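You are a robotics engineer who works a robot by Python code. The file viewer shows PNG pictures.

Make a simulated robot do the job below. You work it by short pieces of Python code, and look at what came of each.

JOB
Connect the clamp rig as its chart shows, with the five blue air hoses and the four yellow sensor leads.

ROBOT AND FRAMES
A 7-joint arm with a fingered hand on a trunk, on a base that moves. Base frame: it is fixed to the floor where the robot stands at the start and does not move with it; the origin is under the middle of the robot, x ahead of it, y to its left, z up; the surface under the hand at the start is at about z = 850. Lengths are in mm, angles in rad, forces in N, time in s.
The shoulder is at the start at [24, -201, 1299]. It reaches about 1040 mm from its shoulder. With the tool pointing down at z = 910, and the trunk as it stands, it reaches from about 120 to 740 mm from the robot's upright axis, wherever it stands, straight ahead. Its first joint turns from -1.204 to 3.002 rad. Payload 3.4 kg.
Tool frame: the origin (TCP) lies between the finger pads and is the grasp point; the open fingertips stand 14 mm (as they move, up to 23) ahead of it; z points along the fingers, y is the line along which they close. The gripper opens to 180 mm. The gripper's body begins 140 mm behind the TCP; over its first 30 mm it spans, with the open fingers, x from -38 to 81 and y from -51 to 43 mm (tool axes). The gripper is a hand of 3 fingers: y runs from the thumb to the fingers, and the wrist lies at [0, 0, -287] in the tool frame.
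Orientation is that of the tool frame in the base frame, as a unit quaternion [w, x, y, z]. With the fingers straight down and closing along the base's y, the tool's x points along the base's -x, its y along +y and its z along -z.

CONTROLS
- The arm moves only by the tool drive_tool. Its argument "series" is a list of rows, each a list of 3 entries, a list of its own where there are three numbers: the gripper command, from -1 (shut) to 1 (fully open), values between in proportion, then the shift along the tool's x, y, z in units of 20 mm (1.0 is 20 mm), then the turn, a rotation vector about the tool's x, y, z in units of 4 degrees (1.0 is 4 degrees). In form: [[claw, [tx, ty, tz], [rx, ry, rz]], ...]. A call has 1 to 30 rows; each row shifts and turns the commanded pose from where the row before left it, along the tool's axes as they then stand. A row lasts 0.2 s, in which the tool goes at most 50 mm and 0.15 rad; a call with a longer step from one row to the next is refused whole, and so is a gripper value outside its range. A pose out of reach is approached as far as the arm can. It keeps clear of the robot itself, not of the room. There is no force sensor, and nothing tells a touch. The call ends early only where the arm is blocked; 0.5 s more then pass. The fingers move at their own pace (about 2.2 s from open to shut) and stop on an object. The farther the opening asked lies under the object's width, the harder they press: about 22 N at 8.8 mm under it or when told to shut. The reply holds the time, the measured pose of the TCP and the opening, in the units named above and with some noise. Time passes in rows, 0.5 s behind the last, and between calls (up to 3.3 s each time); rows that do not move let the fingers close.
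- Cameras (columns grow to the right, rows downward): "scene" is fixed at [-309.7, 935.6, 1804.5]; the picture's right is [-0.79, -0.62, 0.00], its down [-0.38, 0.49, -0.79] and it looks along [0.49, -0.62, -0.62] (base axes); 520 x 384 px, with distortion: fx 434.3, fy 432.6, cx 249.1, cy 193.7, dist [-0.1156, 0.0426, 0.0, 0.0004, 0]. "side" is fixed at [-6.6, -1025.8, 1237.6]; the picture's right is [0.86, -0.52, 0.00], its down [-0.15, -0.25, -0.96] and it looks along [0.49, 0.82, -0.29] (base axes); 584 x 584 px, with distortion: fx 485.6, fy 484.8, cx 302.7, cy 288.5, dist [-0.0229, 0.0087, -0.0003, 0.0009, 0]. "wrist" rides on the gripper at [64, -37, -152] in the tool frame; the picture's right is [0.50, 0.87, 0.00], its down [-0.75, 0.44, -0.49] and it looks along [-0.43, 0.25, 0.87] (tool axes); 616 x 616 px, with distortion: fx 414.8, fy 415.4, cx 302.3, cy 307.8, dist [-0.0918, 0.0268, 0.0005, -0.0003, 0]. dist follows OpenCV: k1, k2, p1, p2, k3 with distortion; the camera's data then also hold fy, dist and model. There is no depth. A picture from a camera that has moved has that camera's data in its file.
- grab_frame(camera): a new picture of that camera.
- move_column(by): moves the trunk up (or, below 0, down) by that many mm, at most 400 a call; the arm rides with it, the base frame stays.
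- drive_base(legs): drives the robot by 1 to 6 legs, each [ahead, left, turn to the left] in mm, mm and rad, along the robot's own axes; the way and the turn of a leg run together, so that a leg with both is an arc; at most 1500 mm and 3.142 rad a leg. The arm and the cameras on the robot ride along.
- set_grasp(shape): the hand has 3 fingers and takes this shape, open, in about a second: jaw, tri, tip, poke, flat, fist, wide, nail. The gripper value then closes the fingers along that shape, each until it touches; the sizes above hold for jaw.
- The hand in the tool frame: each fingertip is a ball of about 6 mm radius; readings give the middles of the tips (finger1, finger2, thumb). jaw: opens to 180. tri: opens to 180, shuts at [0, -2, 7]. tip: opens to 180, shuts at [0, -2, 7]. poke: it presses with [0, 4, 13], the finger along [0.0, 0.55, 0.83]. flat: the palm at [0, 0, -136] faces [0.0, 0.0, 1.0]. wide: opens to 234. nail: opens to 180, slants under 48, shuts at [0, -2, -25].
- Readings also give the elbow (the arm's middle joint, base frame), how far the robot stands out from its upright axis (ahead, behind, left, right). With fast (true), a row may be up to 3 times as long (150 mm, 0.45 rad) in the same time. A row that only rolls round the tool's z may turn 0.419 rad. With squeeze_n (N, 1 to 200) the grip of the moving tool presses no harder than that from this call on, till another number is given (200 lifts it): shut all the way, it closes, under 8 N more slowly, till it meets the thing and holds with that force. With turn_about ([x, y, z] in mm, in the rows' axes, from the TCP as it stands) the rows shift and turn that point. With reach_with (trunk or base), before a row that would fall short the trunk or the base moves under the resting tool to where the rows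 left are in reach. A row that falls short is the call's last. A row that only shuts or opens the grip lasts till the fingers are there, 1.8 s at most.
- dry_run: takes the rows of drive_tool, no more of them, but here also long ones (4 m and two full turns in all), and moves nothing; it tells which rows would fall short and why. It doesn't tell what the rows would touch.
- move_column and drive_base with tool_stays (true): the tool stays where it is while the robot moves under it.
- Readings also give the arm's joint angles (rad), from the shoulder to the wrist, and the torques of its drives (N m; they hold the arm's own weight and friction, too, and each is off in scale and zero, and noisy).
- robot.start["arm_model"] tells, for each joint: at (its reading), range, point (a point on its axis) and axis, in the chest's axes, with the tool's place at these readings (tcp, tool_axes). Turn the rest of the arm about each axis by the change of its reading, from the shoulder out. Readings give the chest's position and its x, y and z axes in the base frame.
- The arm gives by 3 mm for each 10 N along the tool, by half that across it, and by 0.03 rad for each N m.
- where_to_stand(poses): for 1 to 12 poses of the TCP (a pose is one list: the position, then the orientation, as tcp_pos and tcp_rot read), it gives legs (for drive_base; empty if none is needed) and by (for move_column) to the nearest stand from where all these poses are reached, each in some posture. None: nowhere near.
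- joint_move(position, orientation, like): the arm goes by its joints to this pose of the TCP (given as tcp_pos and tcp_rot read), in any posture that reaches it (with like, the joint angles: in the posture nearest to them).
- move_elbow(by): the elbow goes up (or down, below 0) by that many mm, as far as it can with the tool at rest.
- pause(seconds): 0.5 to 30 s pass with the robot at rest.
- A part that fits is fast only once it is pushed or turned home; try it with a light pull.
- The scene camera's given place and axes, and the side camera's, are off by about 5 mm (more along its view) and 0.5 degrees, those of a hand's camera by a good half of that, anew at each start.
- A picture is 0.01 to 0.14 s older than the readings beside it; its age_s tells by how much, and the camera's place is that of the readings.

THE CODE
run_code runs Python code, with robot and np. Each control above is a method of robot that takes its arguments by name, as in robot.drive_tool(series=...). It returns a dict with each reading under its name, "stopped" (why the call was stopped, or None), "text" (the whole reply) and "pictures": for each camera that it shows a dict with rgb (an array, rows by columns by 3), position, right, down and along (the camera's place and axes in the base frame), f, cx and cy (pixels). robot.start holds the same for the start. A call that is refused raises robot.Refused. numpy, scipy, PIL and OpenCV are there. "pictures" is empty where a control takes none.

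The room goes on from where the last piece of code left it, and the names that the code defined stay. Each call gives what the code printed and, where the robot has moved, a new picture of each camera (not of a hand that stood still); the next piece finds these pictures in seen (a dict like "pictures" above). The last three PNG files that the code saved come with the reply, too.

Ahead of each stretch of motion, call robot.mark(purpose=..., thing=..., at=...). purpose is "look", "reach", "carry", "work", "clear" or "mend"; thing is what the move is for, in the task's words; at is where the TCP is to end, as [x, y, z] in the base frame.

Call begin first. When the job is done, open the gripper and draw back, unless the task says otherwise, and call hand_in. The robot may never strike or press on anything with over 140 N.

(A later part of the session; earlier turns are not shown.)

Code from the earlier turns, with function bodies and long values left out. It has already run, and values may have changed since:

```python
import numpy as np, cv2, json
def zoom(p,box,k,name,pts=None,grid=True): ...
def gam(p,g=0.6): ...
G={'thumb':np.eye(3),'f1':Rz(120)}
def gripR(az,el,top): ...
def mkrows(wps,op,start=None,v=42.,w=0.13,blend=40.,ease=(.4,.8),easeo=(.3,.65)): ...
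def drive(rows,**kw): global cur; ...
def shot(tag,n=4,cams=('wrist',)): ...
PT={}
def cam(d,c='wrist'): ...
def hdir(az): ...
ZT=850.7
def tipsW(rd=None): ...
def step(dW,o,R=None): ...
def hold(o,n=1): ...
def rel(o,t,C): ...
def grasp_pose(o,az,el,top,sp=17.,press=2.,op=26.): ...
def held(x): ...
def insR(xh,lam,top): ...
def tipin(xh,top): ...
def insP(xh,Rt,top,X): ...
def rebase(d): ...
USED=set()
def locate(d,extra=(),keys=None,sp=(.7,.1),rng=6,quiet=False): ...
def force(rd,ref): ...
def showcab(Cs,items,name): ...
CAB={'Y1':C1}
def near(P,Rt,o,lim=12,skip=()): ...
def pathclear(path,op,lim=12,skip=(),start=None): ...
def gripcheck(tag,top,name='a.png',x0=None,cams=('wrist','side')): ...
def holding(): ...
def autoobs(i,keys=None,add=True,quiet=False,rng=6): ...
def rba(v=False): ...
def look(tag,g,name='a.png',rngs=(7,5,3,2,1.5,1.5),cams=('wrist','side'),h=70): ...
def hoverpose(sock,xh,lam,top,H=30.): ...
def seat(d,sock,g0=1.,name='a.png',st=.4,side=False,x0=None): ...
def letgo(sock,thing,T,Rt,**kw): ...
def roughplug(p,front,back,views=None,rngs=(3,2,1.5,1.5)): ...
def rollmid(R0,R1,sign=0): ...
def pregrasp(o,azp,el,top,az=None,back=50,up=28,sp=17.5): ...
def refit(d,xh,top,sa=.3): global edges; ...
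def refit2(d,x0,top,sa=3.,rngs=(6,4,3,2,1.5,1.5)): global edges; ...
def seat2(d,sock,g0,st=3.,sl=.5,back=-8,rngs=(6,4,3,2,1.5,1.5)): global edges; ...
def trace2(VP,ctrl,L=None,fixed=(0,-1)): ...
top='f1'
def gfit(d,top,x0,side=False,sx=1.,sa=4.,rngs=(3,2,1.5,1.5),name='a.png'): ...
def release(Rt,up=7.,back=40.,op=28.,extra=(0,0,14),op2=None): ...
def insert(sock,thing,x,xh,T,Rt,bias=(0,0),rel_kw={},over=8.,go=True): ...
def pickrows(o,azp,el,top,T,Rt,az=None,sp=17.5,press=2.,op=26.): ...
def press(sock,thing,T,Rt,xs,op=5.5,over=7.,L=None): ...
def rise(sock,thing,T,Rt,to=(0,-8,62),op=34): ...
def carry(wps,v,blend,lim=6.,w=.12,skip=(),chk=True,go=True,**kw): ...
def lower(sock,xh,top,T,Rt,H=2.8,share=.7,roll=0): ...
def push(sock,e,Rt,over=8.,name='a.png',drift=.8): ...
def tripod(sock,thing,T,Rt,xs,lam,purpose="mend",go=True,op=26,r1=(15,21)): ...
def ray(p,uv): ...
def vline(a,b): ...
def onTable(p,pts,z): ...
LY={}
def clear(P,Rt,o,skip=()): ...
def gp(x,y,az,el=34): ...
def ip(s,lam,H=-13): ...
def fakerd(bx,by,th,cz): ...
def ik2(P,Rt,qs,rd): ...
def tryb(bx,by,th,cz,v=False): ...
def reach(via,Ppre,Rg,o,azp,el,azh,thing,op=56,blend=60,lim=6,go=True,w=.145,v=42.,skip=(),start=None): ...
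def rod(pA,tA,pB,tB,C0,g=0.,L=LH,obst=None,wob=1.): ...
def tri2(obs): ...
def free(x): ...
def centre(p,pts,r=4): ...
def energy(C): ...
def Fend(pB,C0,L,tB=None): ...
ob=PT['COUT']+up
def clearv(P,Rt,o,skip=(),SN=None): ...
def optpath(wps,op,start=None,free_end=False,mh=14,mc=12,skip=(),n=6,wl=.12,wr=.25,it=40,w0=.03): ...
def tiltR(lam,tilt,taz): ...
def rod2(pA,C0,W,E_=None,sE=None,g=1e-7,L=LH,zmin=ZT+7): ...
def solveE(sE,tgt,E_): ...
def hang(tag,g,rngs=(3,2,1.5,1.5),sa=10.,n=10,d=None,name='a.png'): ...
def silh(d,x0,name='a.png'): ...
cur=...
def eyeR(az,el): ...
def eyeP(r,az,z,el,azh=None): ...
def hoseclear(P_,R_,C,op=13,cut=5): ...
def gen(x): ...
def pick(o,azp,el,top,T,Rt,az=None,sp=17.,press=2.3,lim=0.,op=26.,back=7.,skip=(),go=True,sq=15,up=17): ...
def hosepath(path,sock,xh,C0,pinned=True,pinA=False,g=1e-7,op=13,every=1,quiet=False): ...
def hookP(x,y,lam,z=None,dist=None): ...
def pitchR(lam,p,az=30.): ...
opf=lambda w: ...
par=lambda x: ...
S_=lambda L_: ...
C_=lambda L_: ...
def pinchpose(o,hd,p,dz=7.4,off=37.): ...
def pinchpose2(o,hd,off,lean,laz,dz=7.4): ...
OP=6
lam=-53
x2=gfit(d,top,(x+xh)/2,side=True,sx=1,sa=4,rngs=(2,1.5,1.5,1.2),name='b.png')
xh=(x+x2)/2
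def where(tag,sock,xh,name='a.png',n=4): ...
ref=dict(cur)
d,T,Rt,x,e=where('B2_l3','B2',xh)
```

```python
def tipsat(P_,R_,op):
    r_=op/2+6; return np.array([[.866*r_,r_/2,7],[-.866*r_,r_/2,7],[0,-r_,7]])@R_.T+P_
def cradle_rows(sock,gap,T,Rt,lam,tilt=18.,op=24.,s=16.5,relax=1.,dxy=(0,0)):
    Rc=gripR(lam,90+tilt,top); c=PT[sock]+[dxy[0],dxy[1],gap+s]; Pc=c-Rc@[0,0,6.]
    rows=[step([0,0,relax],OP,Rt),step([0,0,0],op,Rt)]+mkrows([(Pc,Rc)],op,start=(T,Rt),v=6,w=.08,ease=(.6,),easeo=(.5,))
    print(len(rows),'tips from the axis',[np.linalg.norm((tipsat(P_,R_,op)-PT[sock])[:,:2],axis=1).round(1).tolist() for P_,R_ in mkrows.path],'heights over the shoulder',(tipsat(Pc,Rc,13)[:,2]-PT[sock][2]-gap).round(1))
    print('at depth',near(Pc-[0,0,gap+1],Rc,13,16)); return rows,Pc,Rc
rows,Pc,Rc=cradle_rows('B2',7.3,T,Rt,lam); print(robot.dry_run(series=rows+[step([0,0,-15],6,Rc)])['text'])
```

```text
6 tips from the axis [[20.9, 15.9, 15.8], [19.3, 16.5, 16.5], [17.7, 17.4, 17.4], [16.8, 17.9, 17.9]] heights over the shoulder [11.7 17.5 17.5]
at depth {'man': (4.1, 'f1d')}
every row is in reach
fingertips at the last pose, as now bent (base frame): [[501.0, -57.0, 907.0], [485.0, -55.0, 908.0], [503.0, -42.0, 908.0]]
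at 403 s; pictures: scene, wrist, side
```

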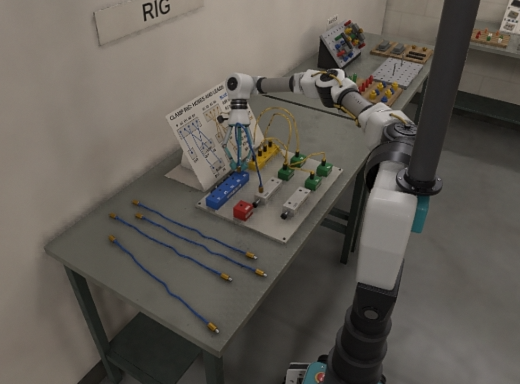

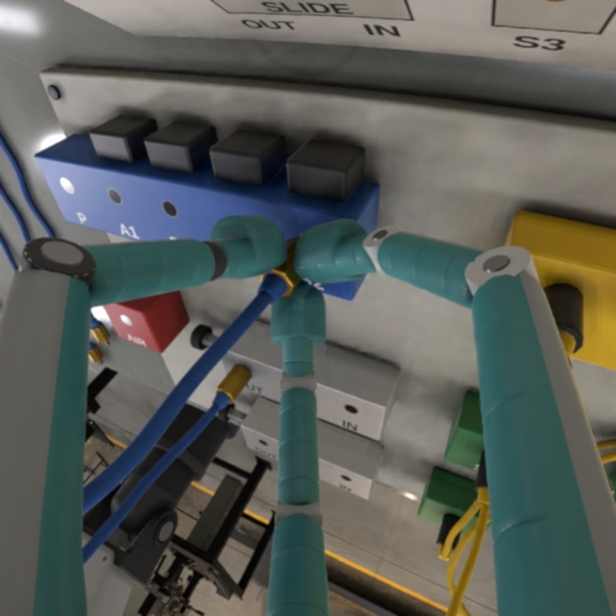

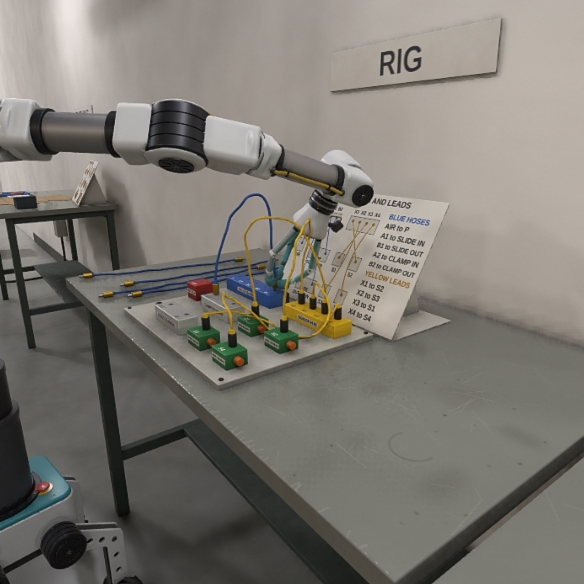

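```python
rows,Pc,Rc=cradle_rows('B2',7.3,T-[0,0,1.3],Rt,lam,op=25,relax=0.)
drive(rows[1:])
d=rebase(shot('B2_cr',4,('wrist','side'))); T,Rt,pc=locate(d); xs=seat(d,'B2',6,st=4,side=True,x0=[7,0,0,0,0]); print(T-Pc,(tipsW()-PT['B2']))
```

```text
6 tips from the axis [[21.3, 16.4, 16.3], [19.8, 17.0, 16.9], [18.1, 17.9, 17.9], [17.3, 18.4, 18.4]] heights over the shoulder [11.7 17.5 17.5]
at depth {'man': (4.1, 'f1d')}
t 404.8 stopped None tcp [499.0, -54.7, 926.1] [-0.101, 0.968, -0.199, -0.116] open 26.5 tips [[7.9, 4.6, 3.5], [-12.5, 7.2, 5.6], [0.2, -15.4, 5.8]]
   q [1.761, 1.065, -2.059, 1.1, -1.056, 1.426, -0.976] tq [19.77, -2.28, 8.69, 0.43, 1.32, 0.21, 0.12] elbow [215.5, -234.8, 1276.4] chest [-137.8, 202.1, 1256.3]
locate ['CIN', 'SIN', 'P', 'A1', 'B1'] shift [-0.25 -0.46  0.04] turn [-0.05  0.02  0.02] res [[-0.1, 0.0], [0.1, 0.0], [-0.1, 0.0], [0.0, 0.0], [0.1, -0.1]]
fit [ 7.32  2.68 -4.63 -0.25  0.46] n [97, 14] med 0.21 sd [0.66 0.75 0.59 0.49 0.34]
[-0.   -0.73 -0.56] [[  5.91  -7.89  22.79]
 [-13.78  -2.37  25.81]
 [  6.75  13.46  25.64]]
at 405 s; pictures: scene, wrist, side, a.png
```

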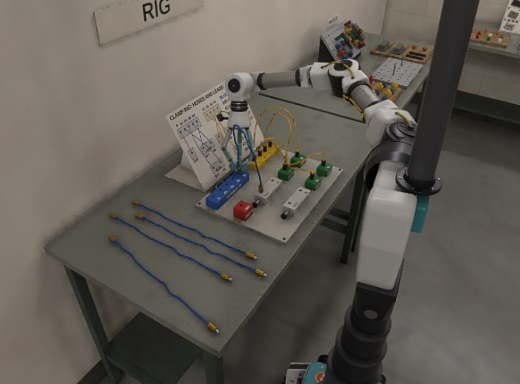

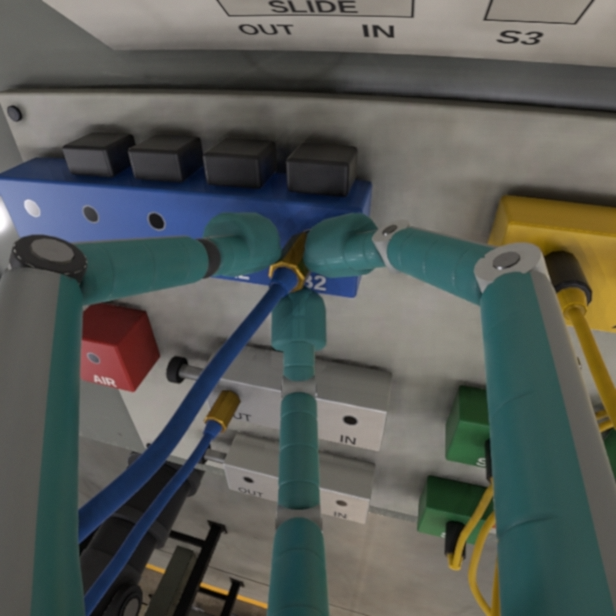

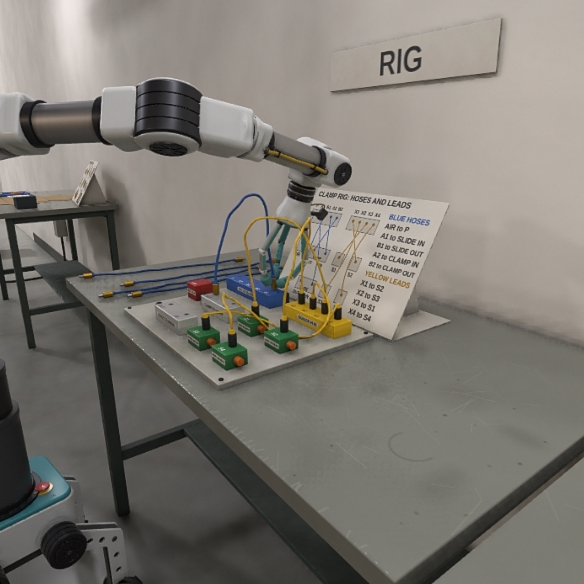

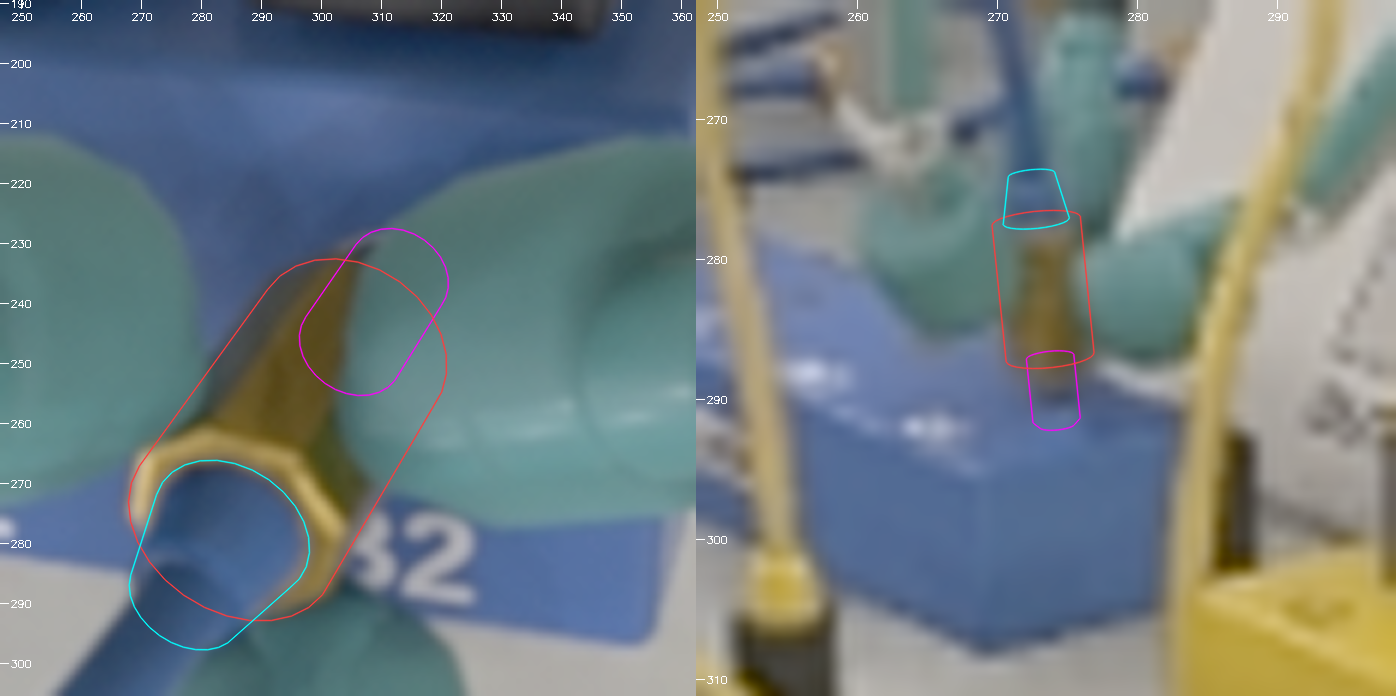

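```python
drive(hold(12,1)+hold(6,2),squeeze_n=22)
d=rebase(shot('B2_cr2',4,('wrist','side'))); T,Rt,pc=locate(d); xs=seat(d,'B2',6,st=4,side=True,x0=xs); 
t_=np.array([np.radians(xs[1]),np.radians(xs[2]),-1.]); t_/=np.linalg.norm(t_); o_=PT['B2']+[xs[3],xs[4],0]-t_*xs[0]; rel(o_,t_,T+np.array(cur['fingertips'])@Rt.T)
```

```text
t 405.9 stopped None tcp [499.8, -55.9, 924.8] [-0.1, 0.968, -0.199, -0.116] open 21.6 tips [[5.8, 2.8, 3.5], [-8.9, 7.3, 5.0], [0.1, -13.0, 4.0]]
   q [1.761, 1.065, -2.059, 1.1, -1.059, 1.426, -0.974] tq [20.1, -3.51, 9.08, 0.96, 1.58, 0.33, 0.18] elbow [215.5, -234.8, 1276.4] chest [-137.7, 201.8, 1256.3]
locate ['CIN', 'SIN', 'P', 'A1', 'B1'] shift [-0.54 -0.26  0.44] turn [-0.07  0.01  0.03] res [[-0.1, 0.1], [0.1, -0.0], [-0.0, -0.0], [-0.0, 0.0], [0.1, -0.1]]
fit [ 7.19  2.71 -3.12 -0.33  0.94] n [69, 13] med 0.24 sd [0.73 0.78 0.71 0.54 0.4 ]
   s -15.4 side -0.6 up 10.8 dist 10.8
   s -18.1 side -11.7 up 0.3 dist 11.7
   s -19.6 side 10.4 up -1.2 dist 10.5
at 406 s; pictures: scene, wrist, side, a.png
```

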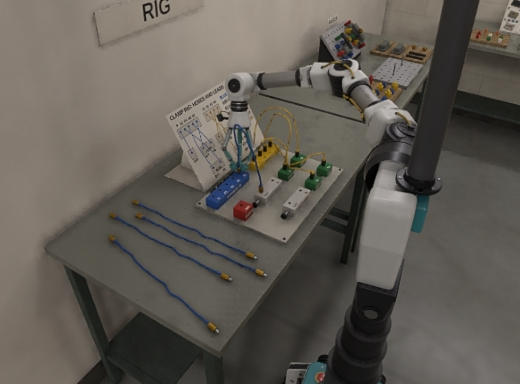

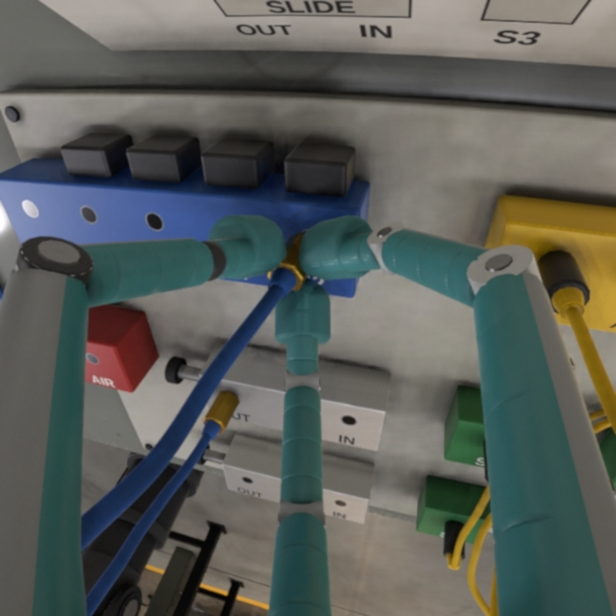

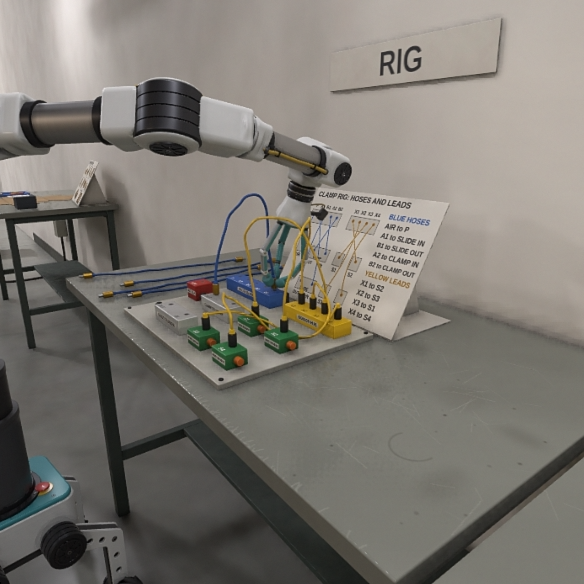

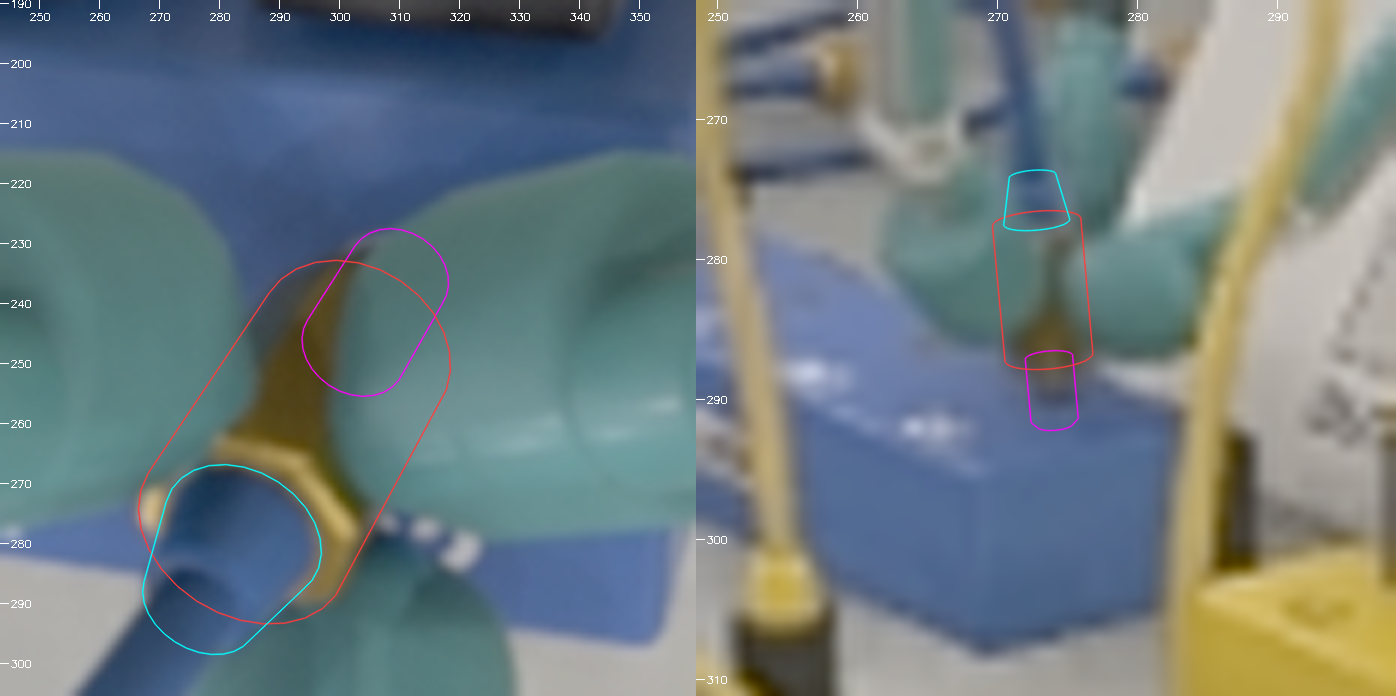

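```python
drive([step([0,0,0],38,Rt),step([-.3,.5,0],38,Rt)])
d=rebase(shot('B2_cr3',4,('wrist','side'))); T,Rt,pc=locate(d); xs=seat(d,'B2',6,st=4,side=True,x0=xs); 
t_=np.array([np.radians(xs[1]),np.radians(xs[2]),-1.]); t_/=np.linalg.norm(t_); o_=PT['B2']+[xs[3],xs[4],0]-t_*xs[0]; rel(o_,t_,T+np.array(cur['fingertips'])@Rt.T); print(T+Rt@[0,0,6]-PT['B2'])
```

```text
t 407.4 stopped None tcp [498.1, -55.0, 925.1] [-0.101, 0.968, -0.198, -0.117] open 37.3 tips [[21.9, 12.3, 6.8], [-22.4, 12.0, 6.0], [-0.2, -25.2, 6.9]]
   q [1.761, 1.065, -2.059, 1.1, -1.056, 1.426, -0.976] tq [18.83, -1.75, 8.73, -0.37, 0.79, -0.07, 0.11] elbow [215.5, -234.8, 1276.4] chest [-138.2, 202.4, 1256.3]
locate ['CIN', 'SIN', 'P', 'A1'] shift [ 0.03 -0.39  0.37] turn [-0.05  0.03  0.02] res [[-0.1, 0.0], [0.1, 0.0], [-0.0, -0.0], [0.1, -0.0]]
fit [ 7.3   3.46 -3.97  0.58  0.64] n [160, 25] med 0.21 sd [0.52 0.51 0.33 0.33 0.17]
   s -5.5 side -1.2 up 25.0 dist 25.0
   s -21.5 side -22.8 up -10.2 dist 25.0
   s -19.9 side 20.5 up -9.9 dist 22.8
[-0.55 -0.24 23.4 ]
at 407 s; pictures: scene, wrist, side, a.png
```

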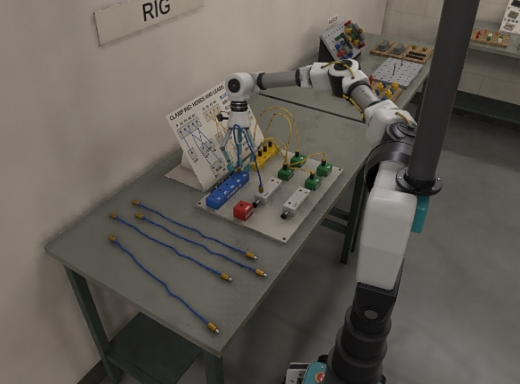

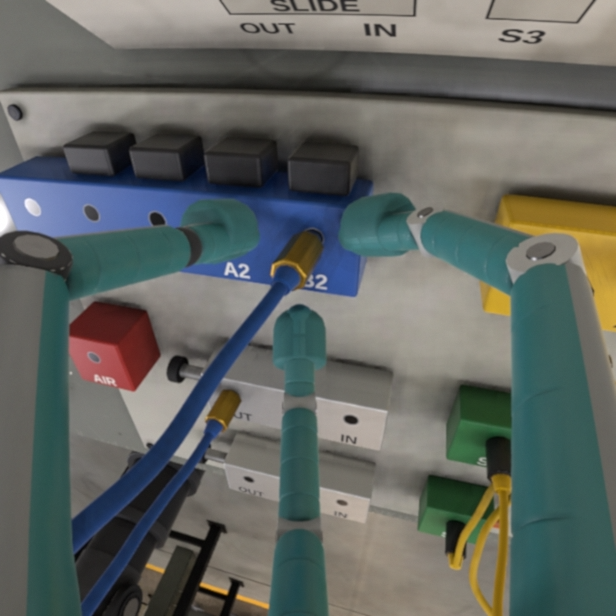

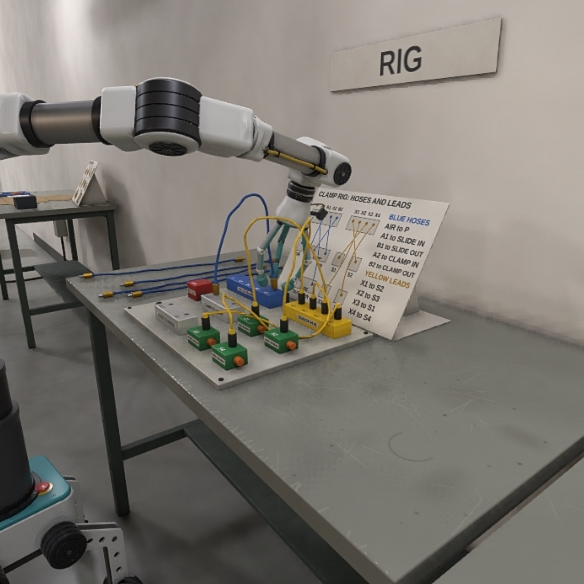

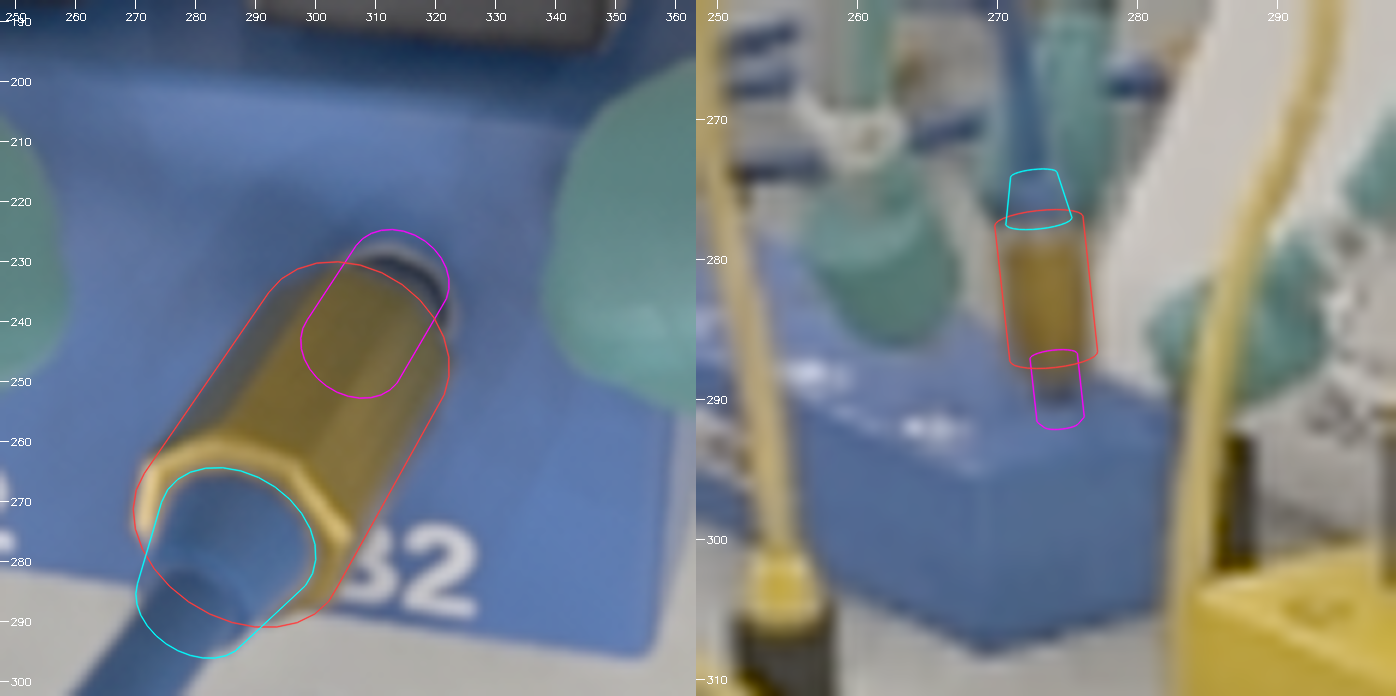

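```python
drive([step([-.2,1.2,.8],20,Rt),step([0,0,0],20,Rt)]+hold(6,2),squeeze_n=22)
d=rebase(shot('B2_cr4',4,('wrist','side'))); T,Rt,pc=locate(d); xs=seat(d,'B2',6,st=4,side=True,x0=xs); 
t_=np.array([np.radians(xs[1]),np.radians(xs[2]),-1.]); t_/=np.linalg.norm(t_); o_=PT['B2']+[xs[3],xs[4],0]-t_*xs[0]; rel(o_,t_,T+np.array(cur['fingertips'])@Rt.T); print(T+Rt@[0,0,6]-PT['B2'])
```

```text
t 409.8 stopped None tcp [499.3, -53.7, 926.0] [-0.1, 0.968, -0.199, -0.116] open 12.3 tips [[10.9, 7.1, 6.7], [-9.2, 6.1, 6.7], [-0.3, -10.8, 6.5]]
   q [1.763, 1.066, -2.058, 1.107, -1.059, 1.426, -0.969] tq [20.75, -2.36, 9.84, 0.43, 1.45, 0.37, 0.11] elbow [216.4, -237.1, 1276.4] chest [-137.6, 202.1, 1256.3]
locate ['CIN', 'SIN', 'P', 'A1', 'B1'] shift [-0.23 -0.18  0.07] turn [-0.01  0.   -0.02] res [[-0.1, 0.1], [0.1, -0.0], [-0.1, 0.0], [0.0, 0.0], [0.1, -0.1]]
fit [ 7.16  0.67  2.54 -0.04  0.43] n [89, 14] med 0.21 sd [0.72 0.73 0.54 0.49 0.29]
   s -12.6 side -0.1 up 11.1 dist 11.1
   s -17.9 side -9.6 up -5.9 dist 11.2
   s -17.6 side 9.5 up -7.1 dist 11.9
[-0.7   0.64 24.03]
at 410 s; pictures: scene, wrist, side, a.png
```

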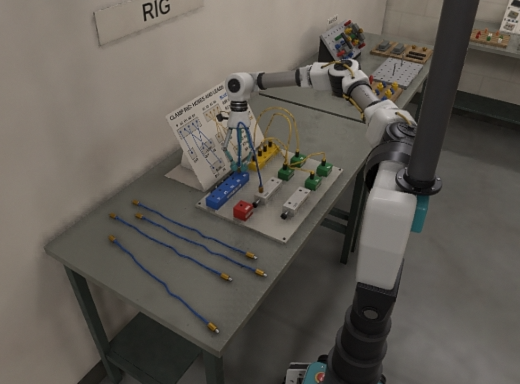

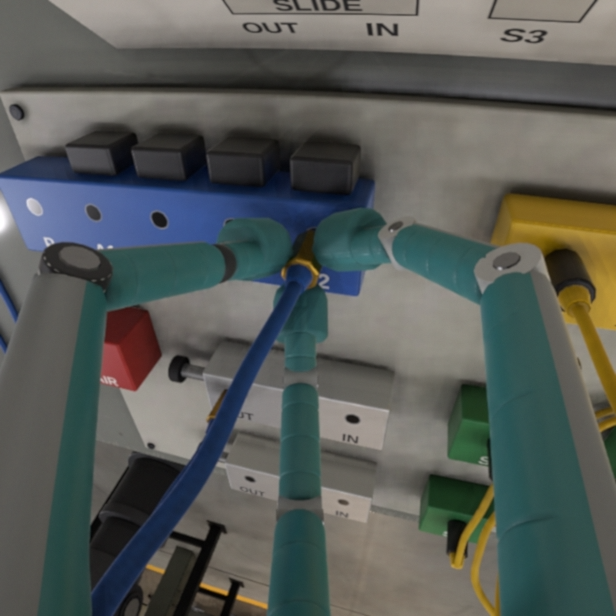

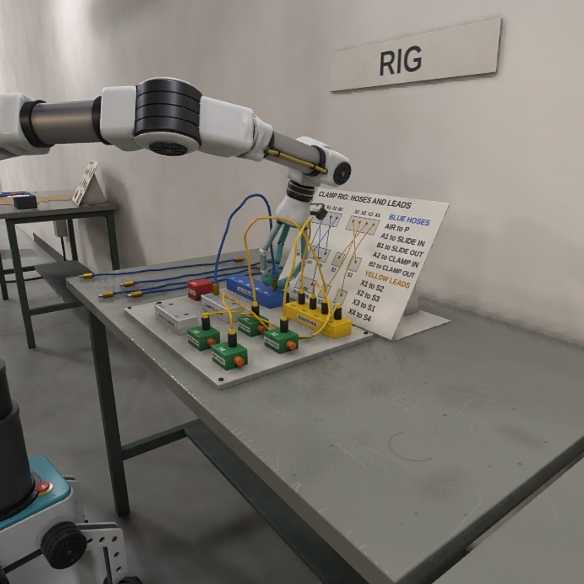

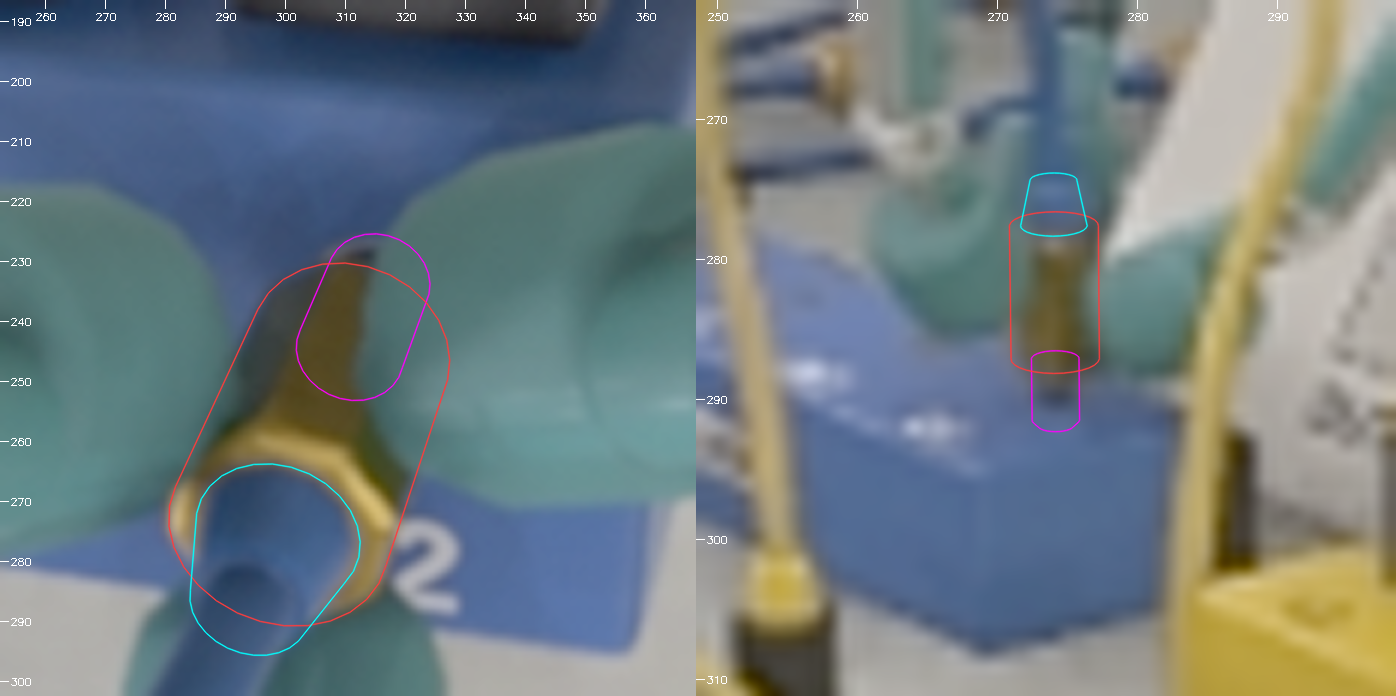

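```python
def home(sock,xs,Rt,over=8.,hgt=23.,op=6):
    ref=dict(cur); dxy=np.radians(xs[1:3])*hgt*.8; tot=xs[0]+over
    drive([step([dxy[0]*a,dxy[1]*a,-tot*w],op,Rt) for w,a in zip((.1,.18,.24,.26,.22),(.6,.4,0,0,0))]); F=force(cur,ref); push.op=op
    d=rebase(shot(sock+'_home',4,('wrist','side'))); T,Rt,pc=locate(d); xs=seat(d,sock,1,st=1,side=True); print('F',F,'gap %.2f'%xs[0],'tips',(T+np.array(cur['fingertips'])@Rt.T-PT[sock])[:,2]); return d,T,Rt,xs,F
d,T,Rt,xs,F=home('B2',xs,Rt)
```

```text
t 411.4 stopped None tcp [500.3, -52.0, 918.0] [-0.102, 0.968, -0.198, -0.114] open 13.5 tips [[11.4, 7.5, 5.2], [-9.2, 4.7, 5.7], [-0.3, -10.8, 6.5]]
   q [1.74, 1.059, -2.053, 1.096, -1.056, 1.408, -0.979] tq [13.76, -2.7, 5.63, 1.57, 0.49, -0.18, 0.05] elbow [217.9, -235.5, 1273.3] chest [-141.0, 203.3, 1256.3]
locate ['CIN', 'SIN', 'P', 'A1', 'B1'] shift [-0.67 -1.02  0.44] turn [-0.11  0.03  0.05] res [[-0.1, 0.1], [0.1, 0.0], [-0.1, -0.0], [0.0, 0.0], [0.2, -0.0]]
fit [ 0.24 -0.49 -0.76  0.16  0.49] n [87, 10] med 0.27 sd [0.48 0.57 0.43 0.22 0.15]
F [ 0.29 -2.5  12.58] gap 0.24 tips [12.15 17.5  16.75]
at 411 s; pictures: scene, wrist, side, a.png
```

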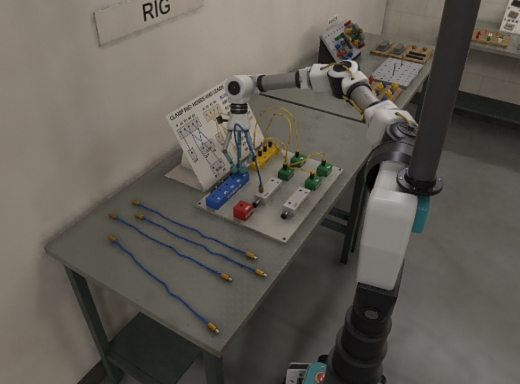

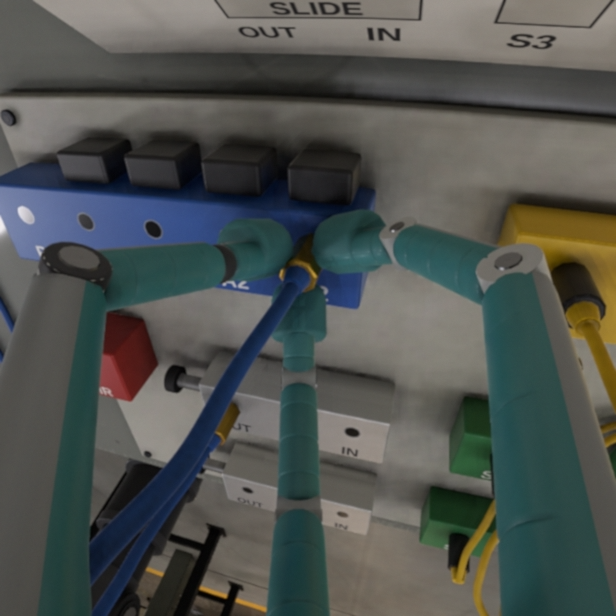

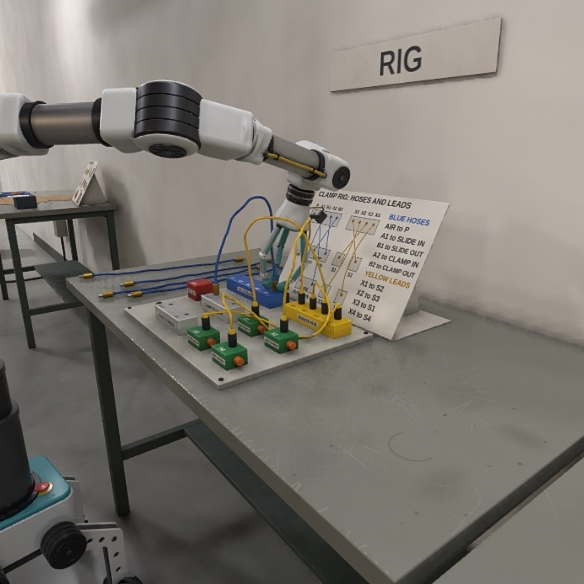

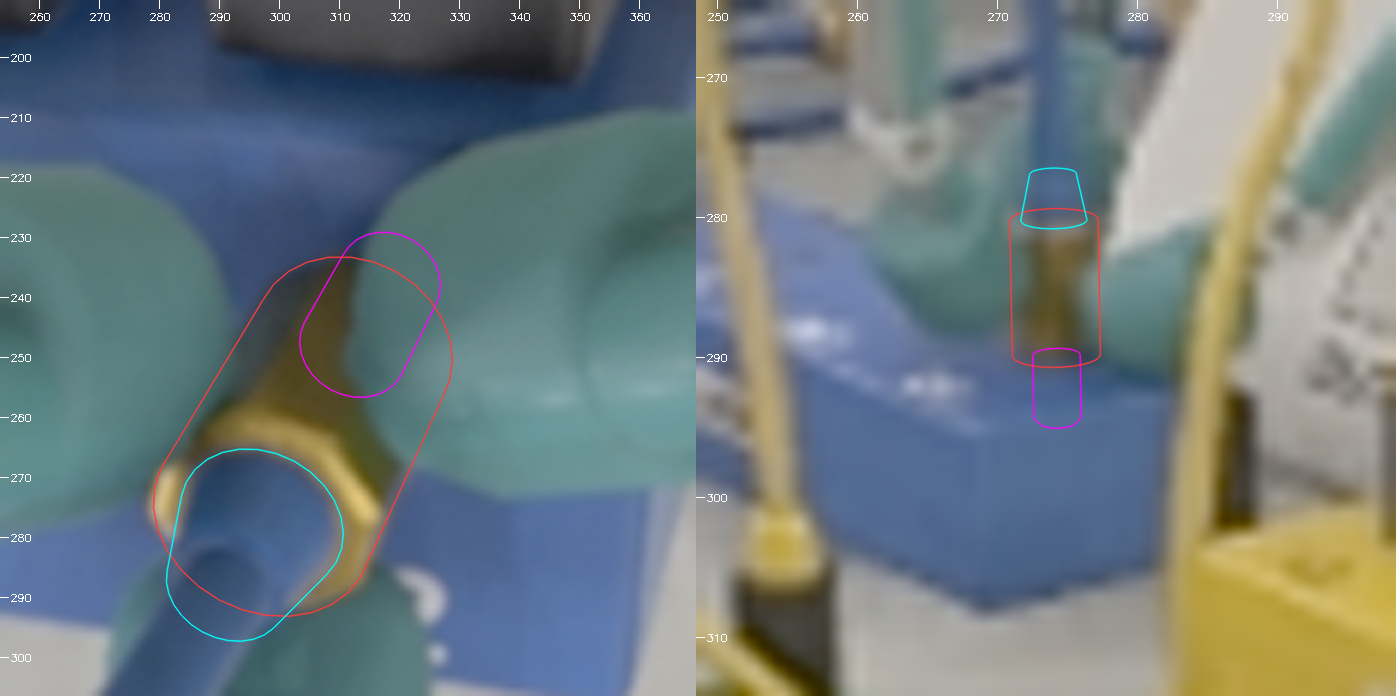

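```python
USED.add('B2')
dd=rebase(shot('B2_arch',8,('wrist','side','scene'))); locate(dd,quiet=True)
zoom(gam(dd['side'],.7),(195,175,305,305),8,'z_side.png'); zoom(gam(dd['scene'],.7),(205,100,285,200),10,'z_scene.png');
print({k:(v[0].round().tolist(),v[-1].round().tolist()) for k,v in CAB.items()}); print(LY)
```

```text
{'Y1': ([288.0, -292.0, 924.0], [522.0, -276.0, 924.0]), 'Y2': ([513.0, -197.0, 924.0], [277.0, -193.0, 924.0]), 'Y4': ([518.0, -237.0, 924.0], [386.0, -181.0, 924.0]), 'H2': ([260.0, 215.0, 854.0], [681.0, 258.0, 854.0]), 'H3': ([194.0, 251.0, 854.0], [615.0, 298.0, 854.0]), 'H4': ([263.0, 324.0, 854.0], [685.0, 354.0, 854.0]), 'H5': ([178.0, 470.0, 854.0], [597.0, 431.0, 854.0]), 'Y3': ([509.0, -157.0, 924.0], [397.0, -280.0, 924.0])}
{'H2n': array([224.82, 213.9 , 186.07]), 'H2f': array([712.09, 265.8 ,   7.66]), 'H3n': array([160.29, 251.14, 184.95]), 'H3f': array([645.58, 303.52,   5.77]), 'H4n': array([228.2 , 324.92, 183.32]), 'H4f': array([715.25, 363.25,   4.  ]), 'H5n': array([143.22, 477.15, 171.51]), 'H5f': array([630.6 , 430.18,  -5.  ])}
at 411 s; pictures: z_side.png, z_scene.png
```

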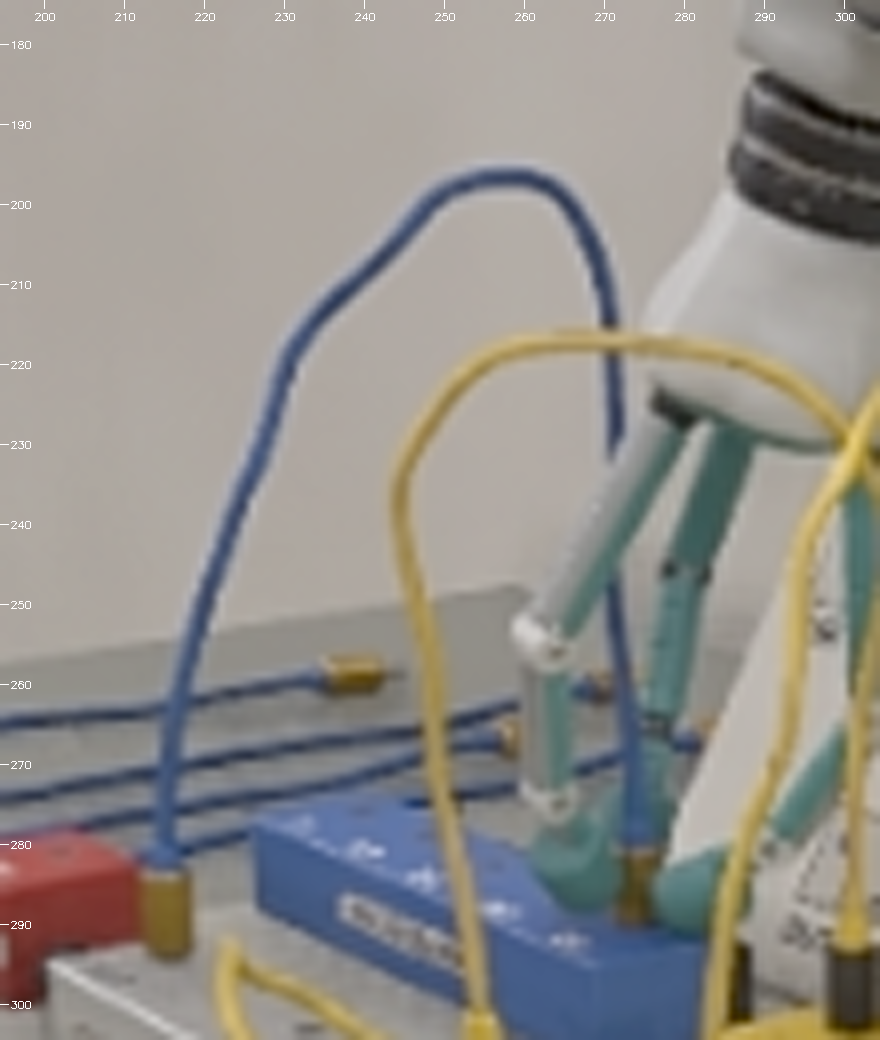

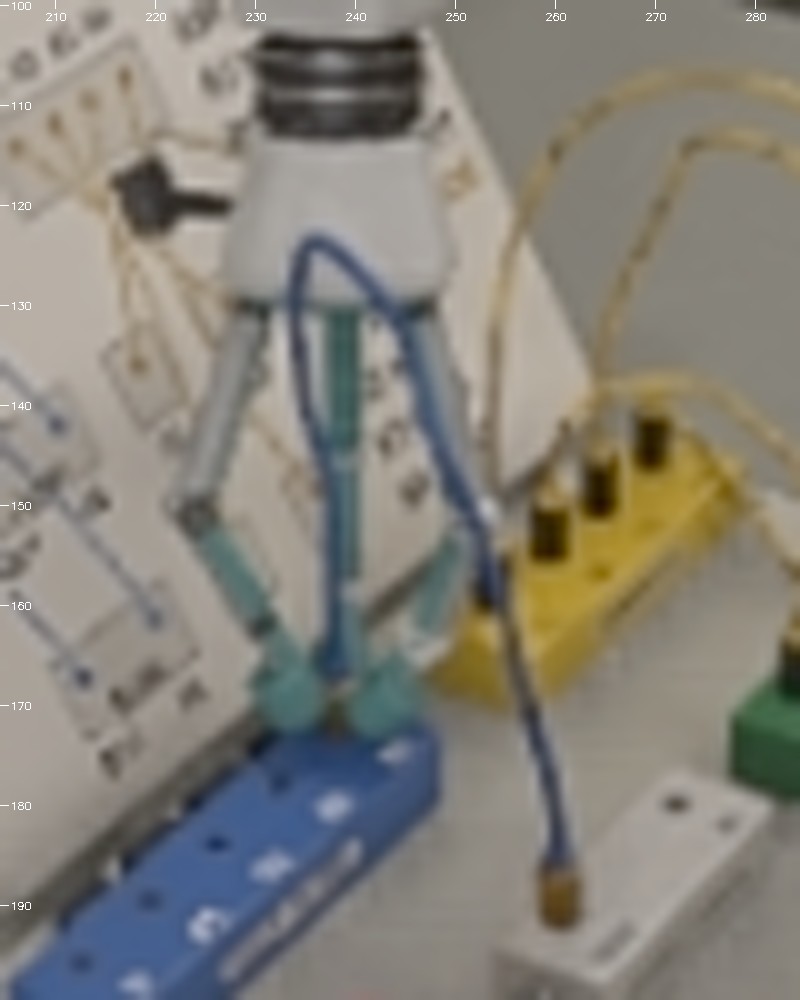

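```python
ps,pc,pw=cam(dd,'side'),cam(dd,'scene'),dd['pc']
S_=lambda L_:[(195+x/8-.5,175+y/8-.5) for x,y in L_]; C_=lambda L_:[(205+x/10-.5,100+y/10-.5) for x,y in L_]
vs=S_([(165,830),(176,720),(205,600),(250,480),(290,365),(330,305),(390,252),(440,197),(505,176),(565,198),(600,265),(613,380),(615,590),(628,720),(636,820)])
vc=C_([(558,850),(545,760),(520,660),(487,555),(440,440),(405,325),(360,270),(320,240),(298,280),(303,380),(325,480),(332,580),(334,660)])
vw=[(277,310),(255,350),(228,397),(200,445),(165,490),(130,525),(100,560)]
bB2=PT['B2']+[0,0,31.6]
c0=[ob,(385,5,1000),(410,15,1060),(450,10,1110),(485,-15,1080),(492,-40,1000),bB2]
C1=trace2([(ps,vs),(pc,vc),(pw,vw)],c0,L=425); print(C1[::8].round()); CAB['H1']=C1
showcab([C1],[(pw,(60,250,360,616),2),(ps,(200,185,290,300),6),(pc,(220,110,275,200),8)],'a.png')
xg=np.array([-.3,6.8,7,30,0])
for s in ('A2','B1','A1','P'):
  for lam_ in (-60,-30,0,15,30,45,60,75):
    Ri=insR(xg,lam_,top); Pd=insP(xg,Ri,top,PT[s]-[0,0,10]); print(s,lam_,near(Pd,Ri,20,15,skip=('man',)))
```

```text
length 429.0 cost 85
[[ 368.  -12.  928.]
 [ 374.  -11.  958.]
 [ 381.   -9.  987.]
 [ 390.   -8. 1015.]
 [ 402.   -9. 1043.]
 [ 419.  -12. 1070.]
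 [ 441.  -17. 1096.]
 [ 463.  -24. 1113.]
 [ 483.  -30. 1112.]
 [ 496.  -35. 1094.]
 [ 503.  -39. 1068.]
 [ 503.  -43. 1040.]
 [ 500.  -46. 1011.]
 [ 496.  -48.  983.]
 [ 494.  -51.  954.]]
A2 -60 {'plugB2': (1.8, 'f1d'), '~H1': (13.7, 'palm')}
A2 -30 {'~H1': (4.9, 'f2m'), 'chart': (7.6, 'cam'), 'plugB2': (11.7, 'f2d')}
A2 0 {'~H1': (-8.4, 'f2m'), 'plugB2': (3.0, 'f2d')}
A2 15 {'~H1': (0.5, 'f2m'), 'plugB2': (3.5, 'f2d')}
A2 30 {'plugB2': (7.4, 'f2d'), '~H1': (9.3, 'f2d')}
A2 45 {'plugB2': (12.8, 'f2d')}
A2 60 {}
A2 75 {}
B1 -60 {'~H1': (-14.8, 'palm')}
B1 -30 {'~H1': (7.0, 'f2p'), 'chart': (7.2, 'cam')}
B1 0 {'~H1': (14.6, 'f2p')}
B1 15 {}
B1 30 {}
B1 45 {}
B1 60 {}
B1 75 {}
A1 -60 {'~H1': (-3.6, 'wrist')}
A1 -30 {'chart': (7.2, 'cam')}
A1 0 {}
A1 15 {}
A1 30 {}
A1 45 {}
A1 60 {}
A1 75 {}
P -60 {}
P -30 {}
P 0 {}
P 15 {}
P 30 {}
P 45 {}
P 60 {}
P 75 {}
at 411 s; pictures: a.png
```

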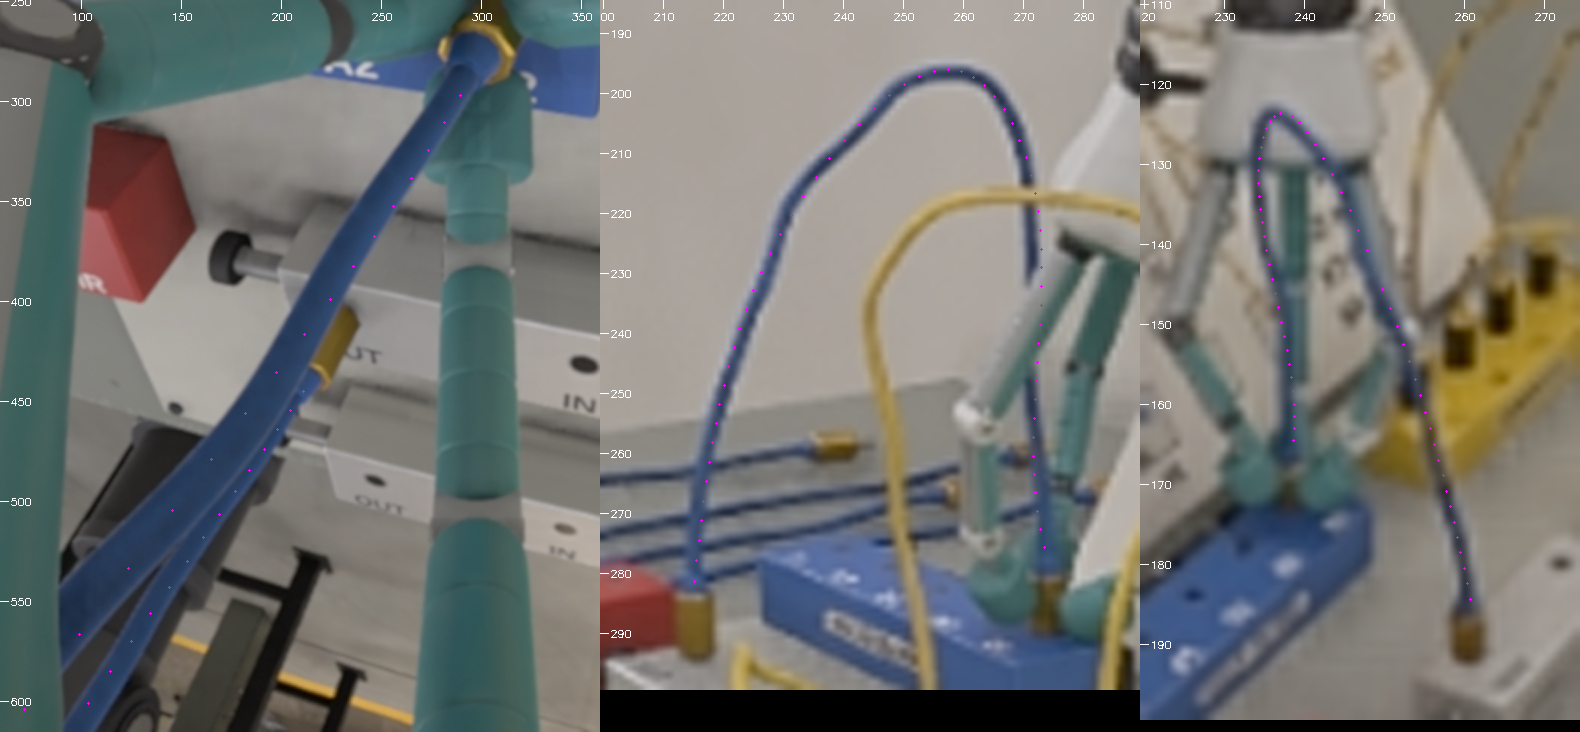

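```python
o,azp=np.r_[LY['H2f'][:2],ZT+7.5],LY['H2f'][2]; el=36
for azh in (8,12,16,20,24):
    Pg,Rg=grasp_pose(o-17*hdir(azp)+17*hdir(azh),azh,el,top,sp=17,press=3); print(azh,near(Pg,Rg,26,14,skip=('table','H2f','~H2')))
azh=16.
Ppre,Rg,Pg=pregrasp(o,azp,el,top,az=azh,back=45,up=24)
T0=T+[0,0,1.]
via=[(T0+[22,-20,30],Rt),((572,-62,1030),gripR(-40,98,top)),((585,60,1050),gripR(-10,85,top)),((620,190,985),gripR(10,55,top)),(Ppre,Rg)]
W=optpath(via,36,start=(T0+[4,-4,6],Rt),skip=('man','plugB2'),mh=16,mc=16)
rows=mkrows(W,36,start=(T0,Rt),v=[16,32,42,42,36],w=.145,blend=[15,40,50,50],ease=(.3,.7)); print(len(rows),pathclear(mkrows.path,36,22,start=(T0,Rt)))
r0=[step([0,0,4.5],6,Rt),step([0,0,3],6,Rt),step([0,0,1],32,Rt)]
print(robot.dry_run(series=(r0+rows)[:30])['text'])
```

```text
8 {'H3f': (-6.3, 'thm')}
12 {'H3f': (-4.4, 'thm'), '~H3': (12.8, 'thm')}
16 {'H3f': (-2.3, 'thm'), '~H3': (12.9, 'thm')}
20 {'H3f': (0.4, 'thm'), '~H3': (13.7, 'thm')}
24 {'H3f': (3.6, 'thm')}
[521.  -73.2 958.6] z [-0.18  0.14 -0.97] lam -29
[563.6  -5.  989. ] z [-0.09  0.05 -0.99] lam -9
[572.4  79.1 988.7] z [ 0.29  0.04 -0.96] lam -2
[615.6 166.8 953.8] z [ 0.57  0.11 -0.81] lam 6
[658.5 253.1 917. ] z [ 0.78  0.22 -0.59] lam 16
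16 {'man': (3.7, 'f1d', 0), 'plugB2': (6.5, 'f2d', 1), '~H1': (10.8, 'f2d', 1), 'chart': (18.3, 'f1d', 9)}
every row is in reach
fingertips at the last pose, as now bent (base frame): [[671.0, 256.0, 925.0], [663.0, 245.0, 910.0], [658.0, 262.0, 910.0]]
at 411 s; pictures: scene, wrist, side
```

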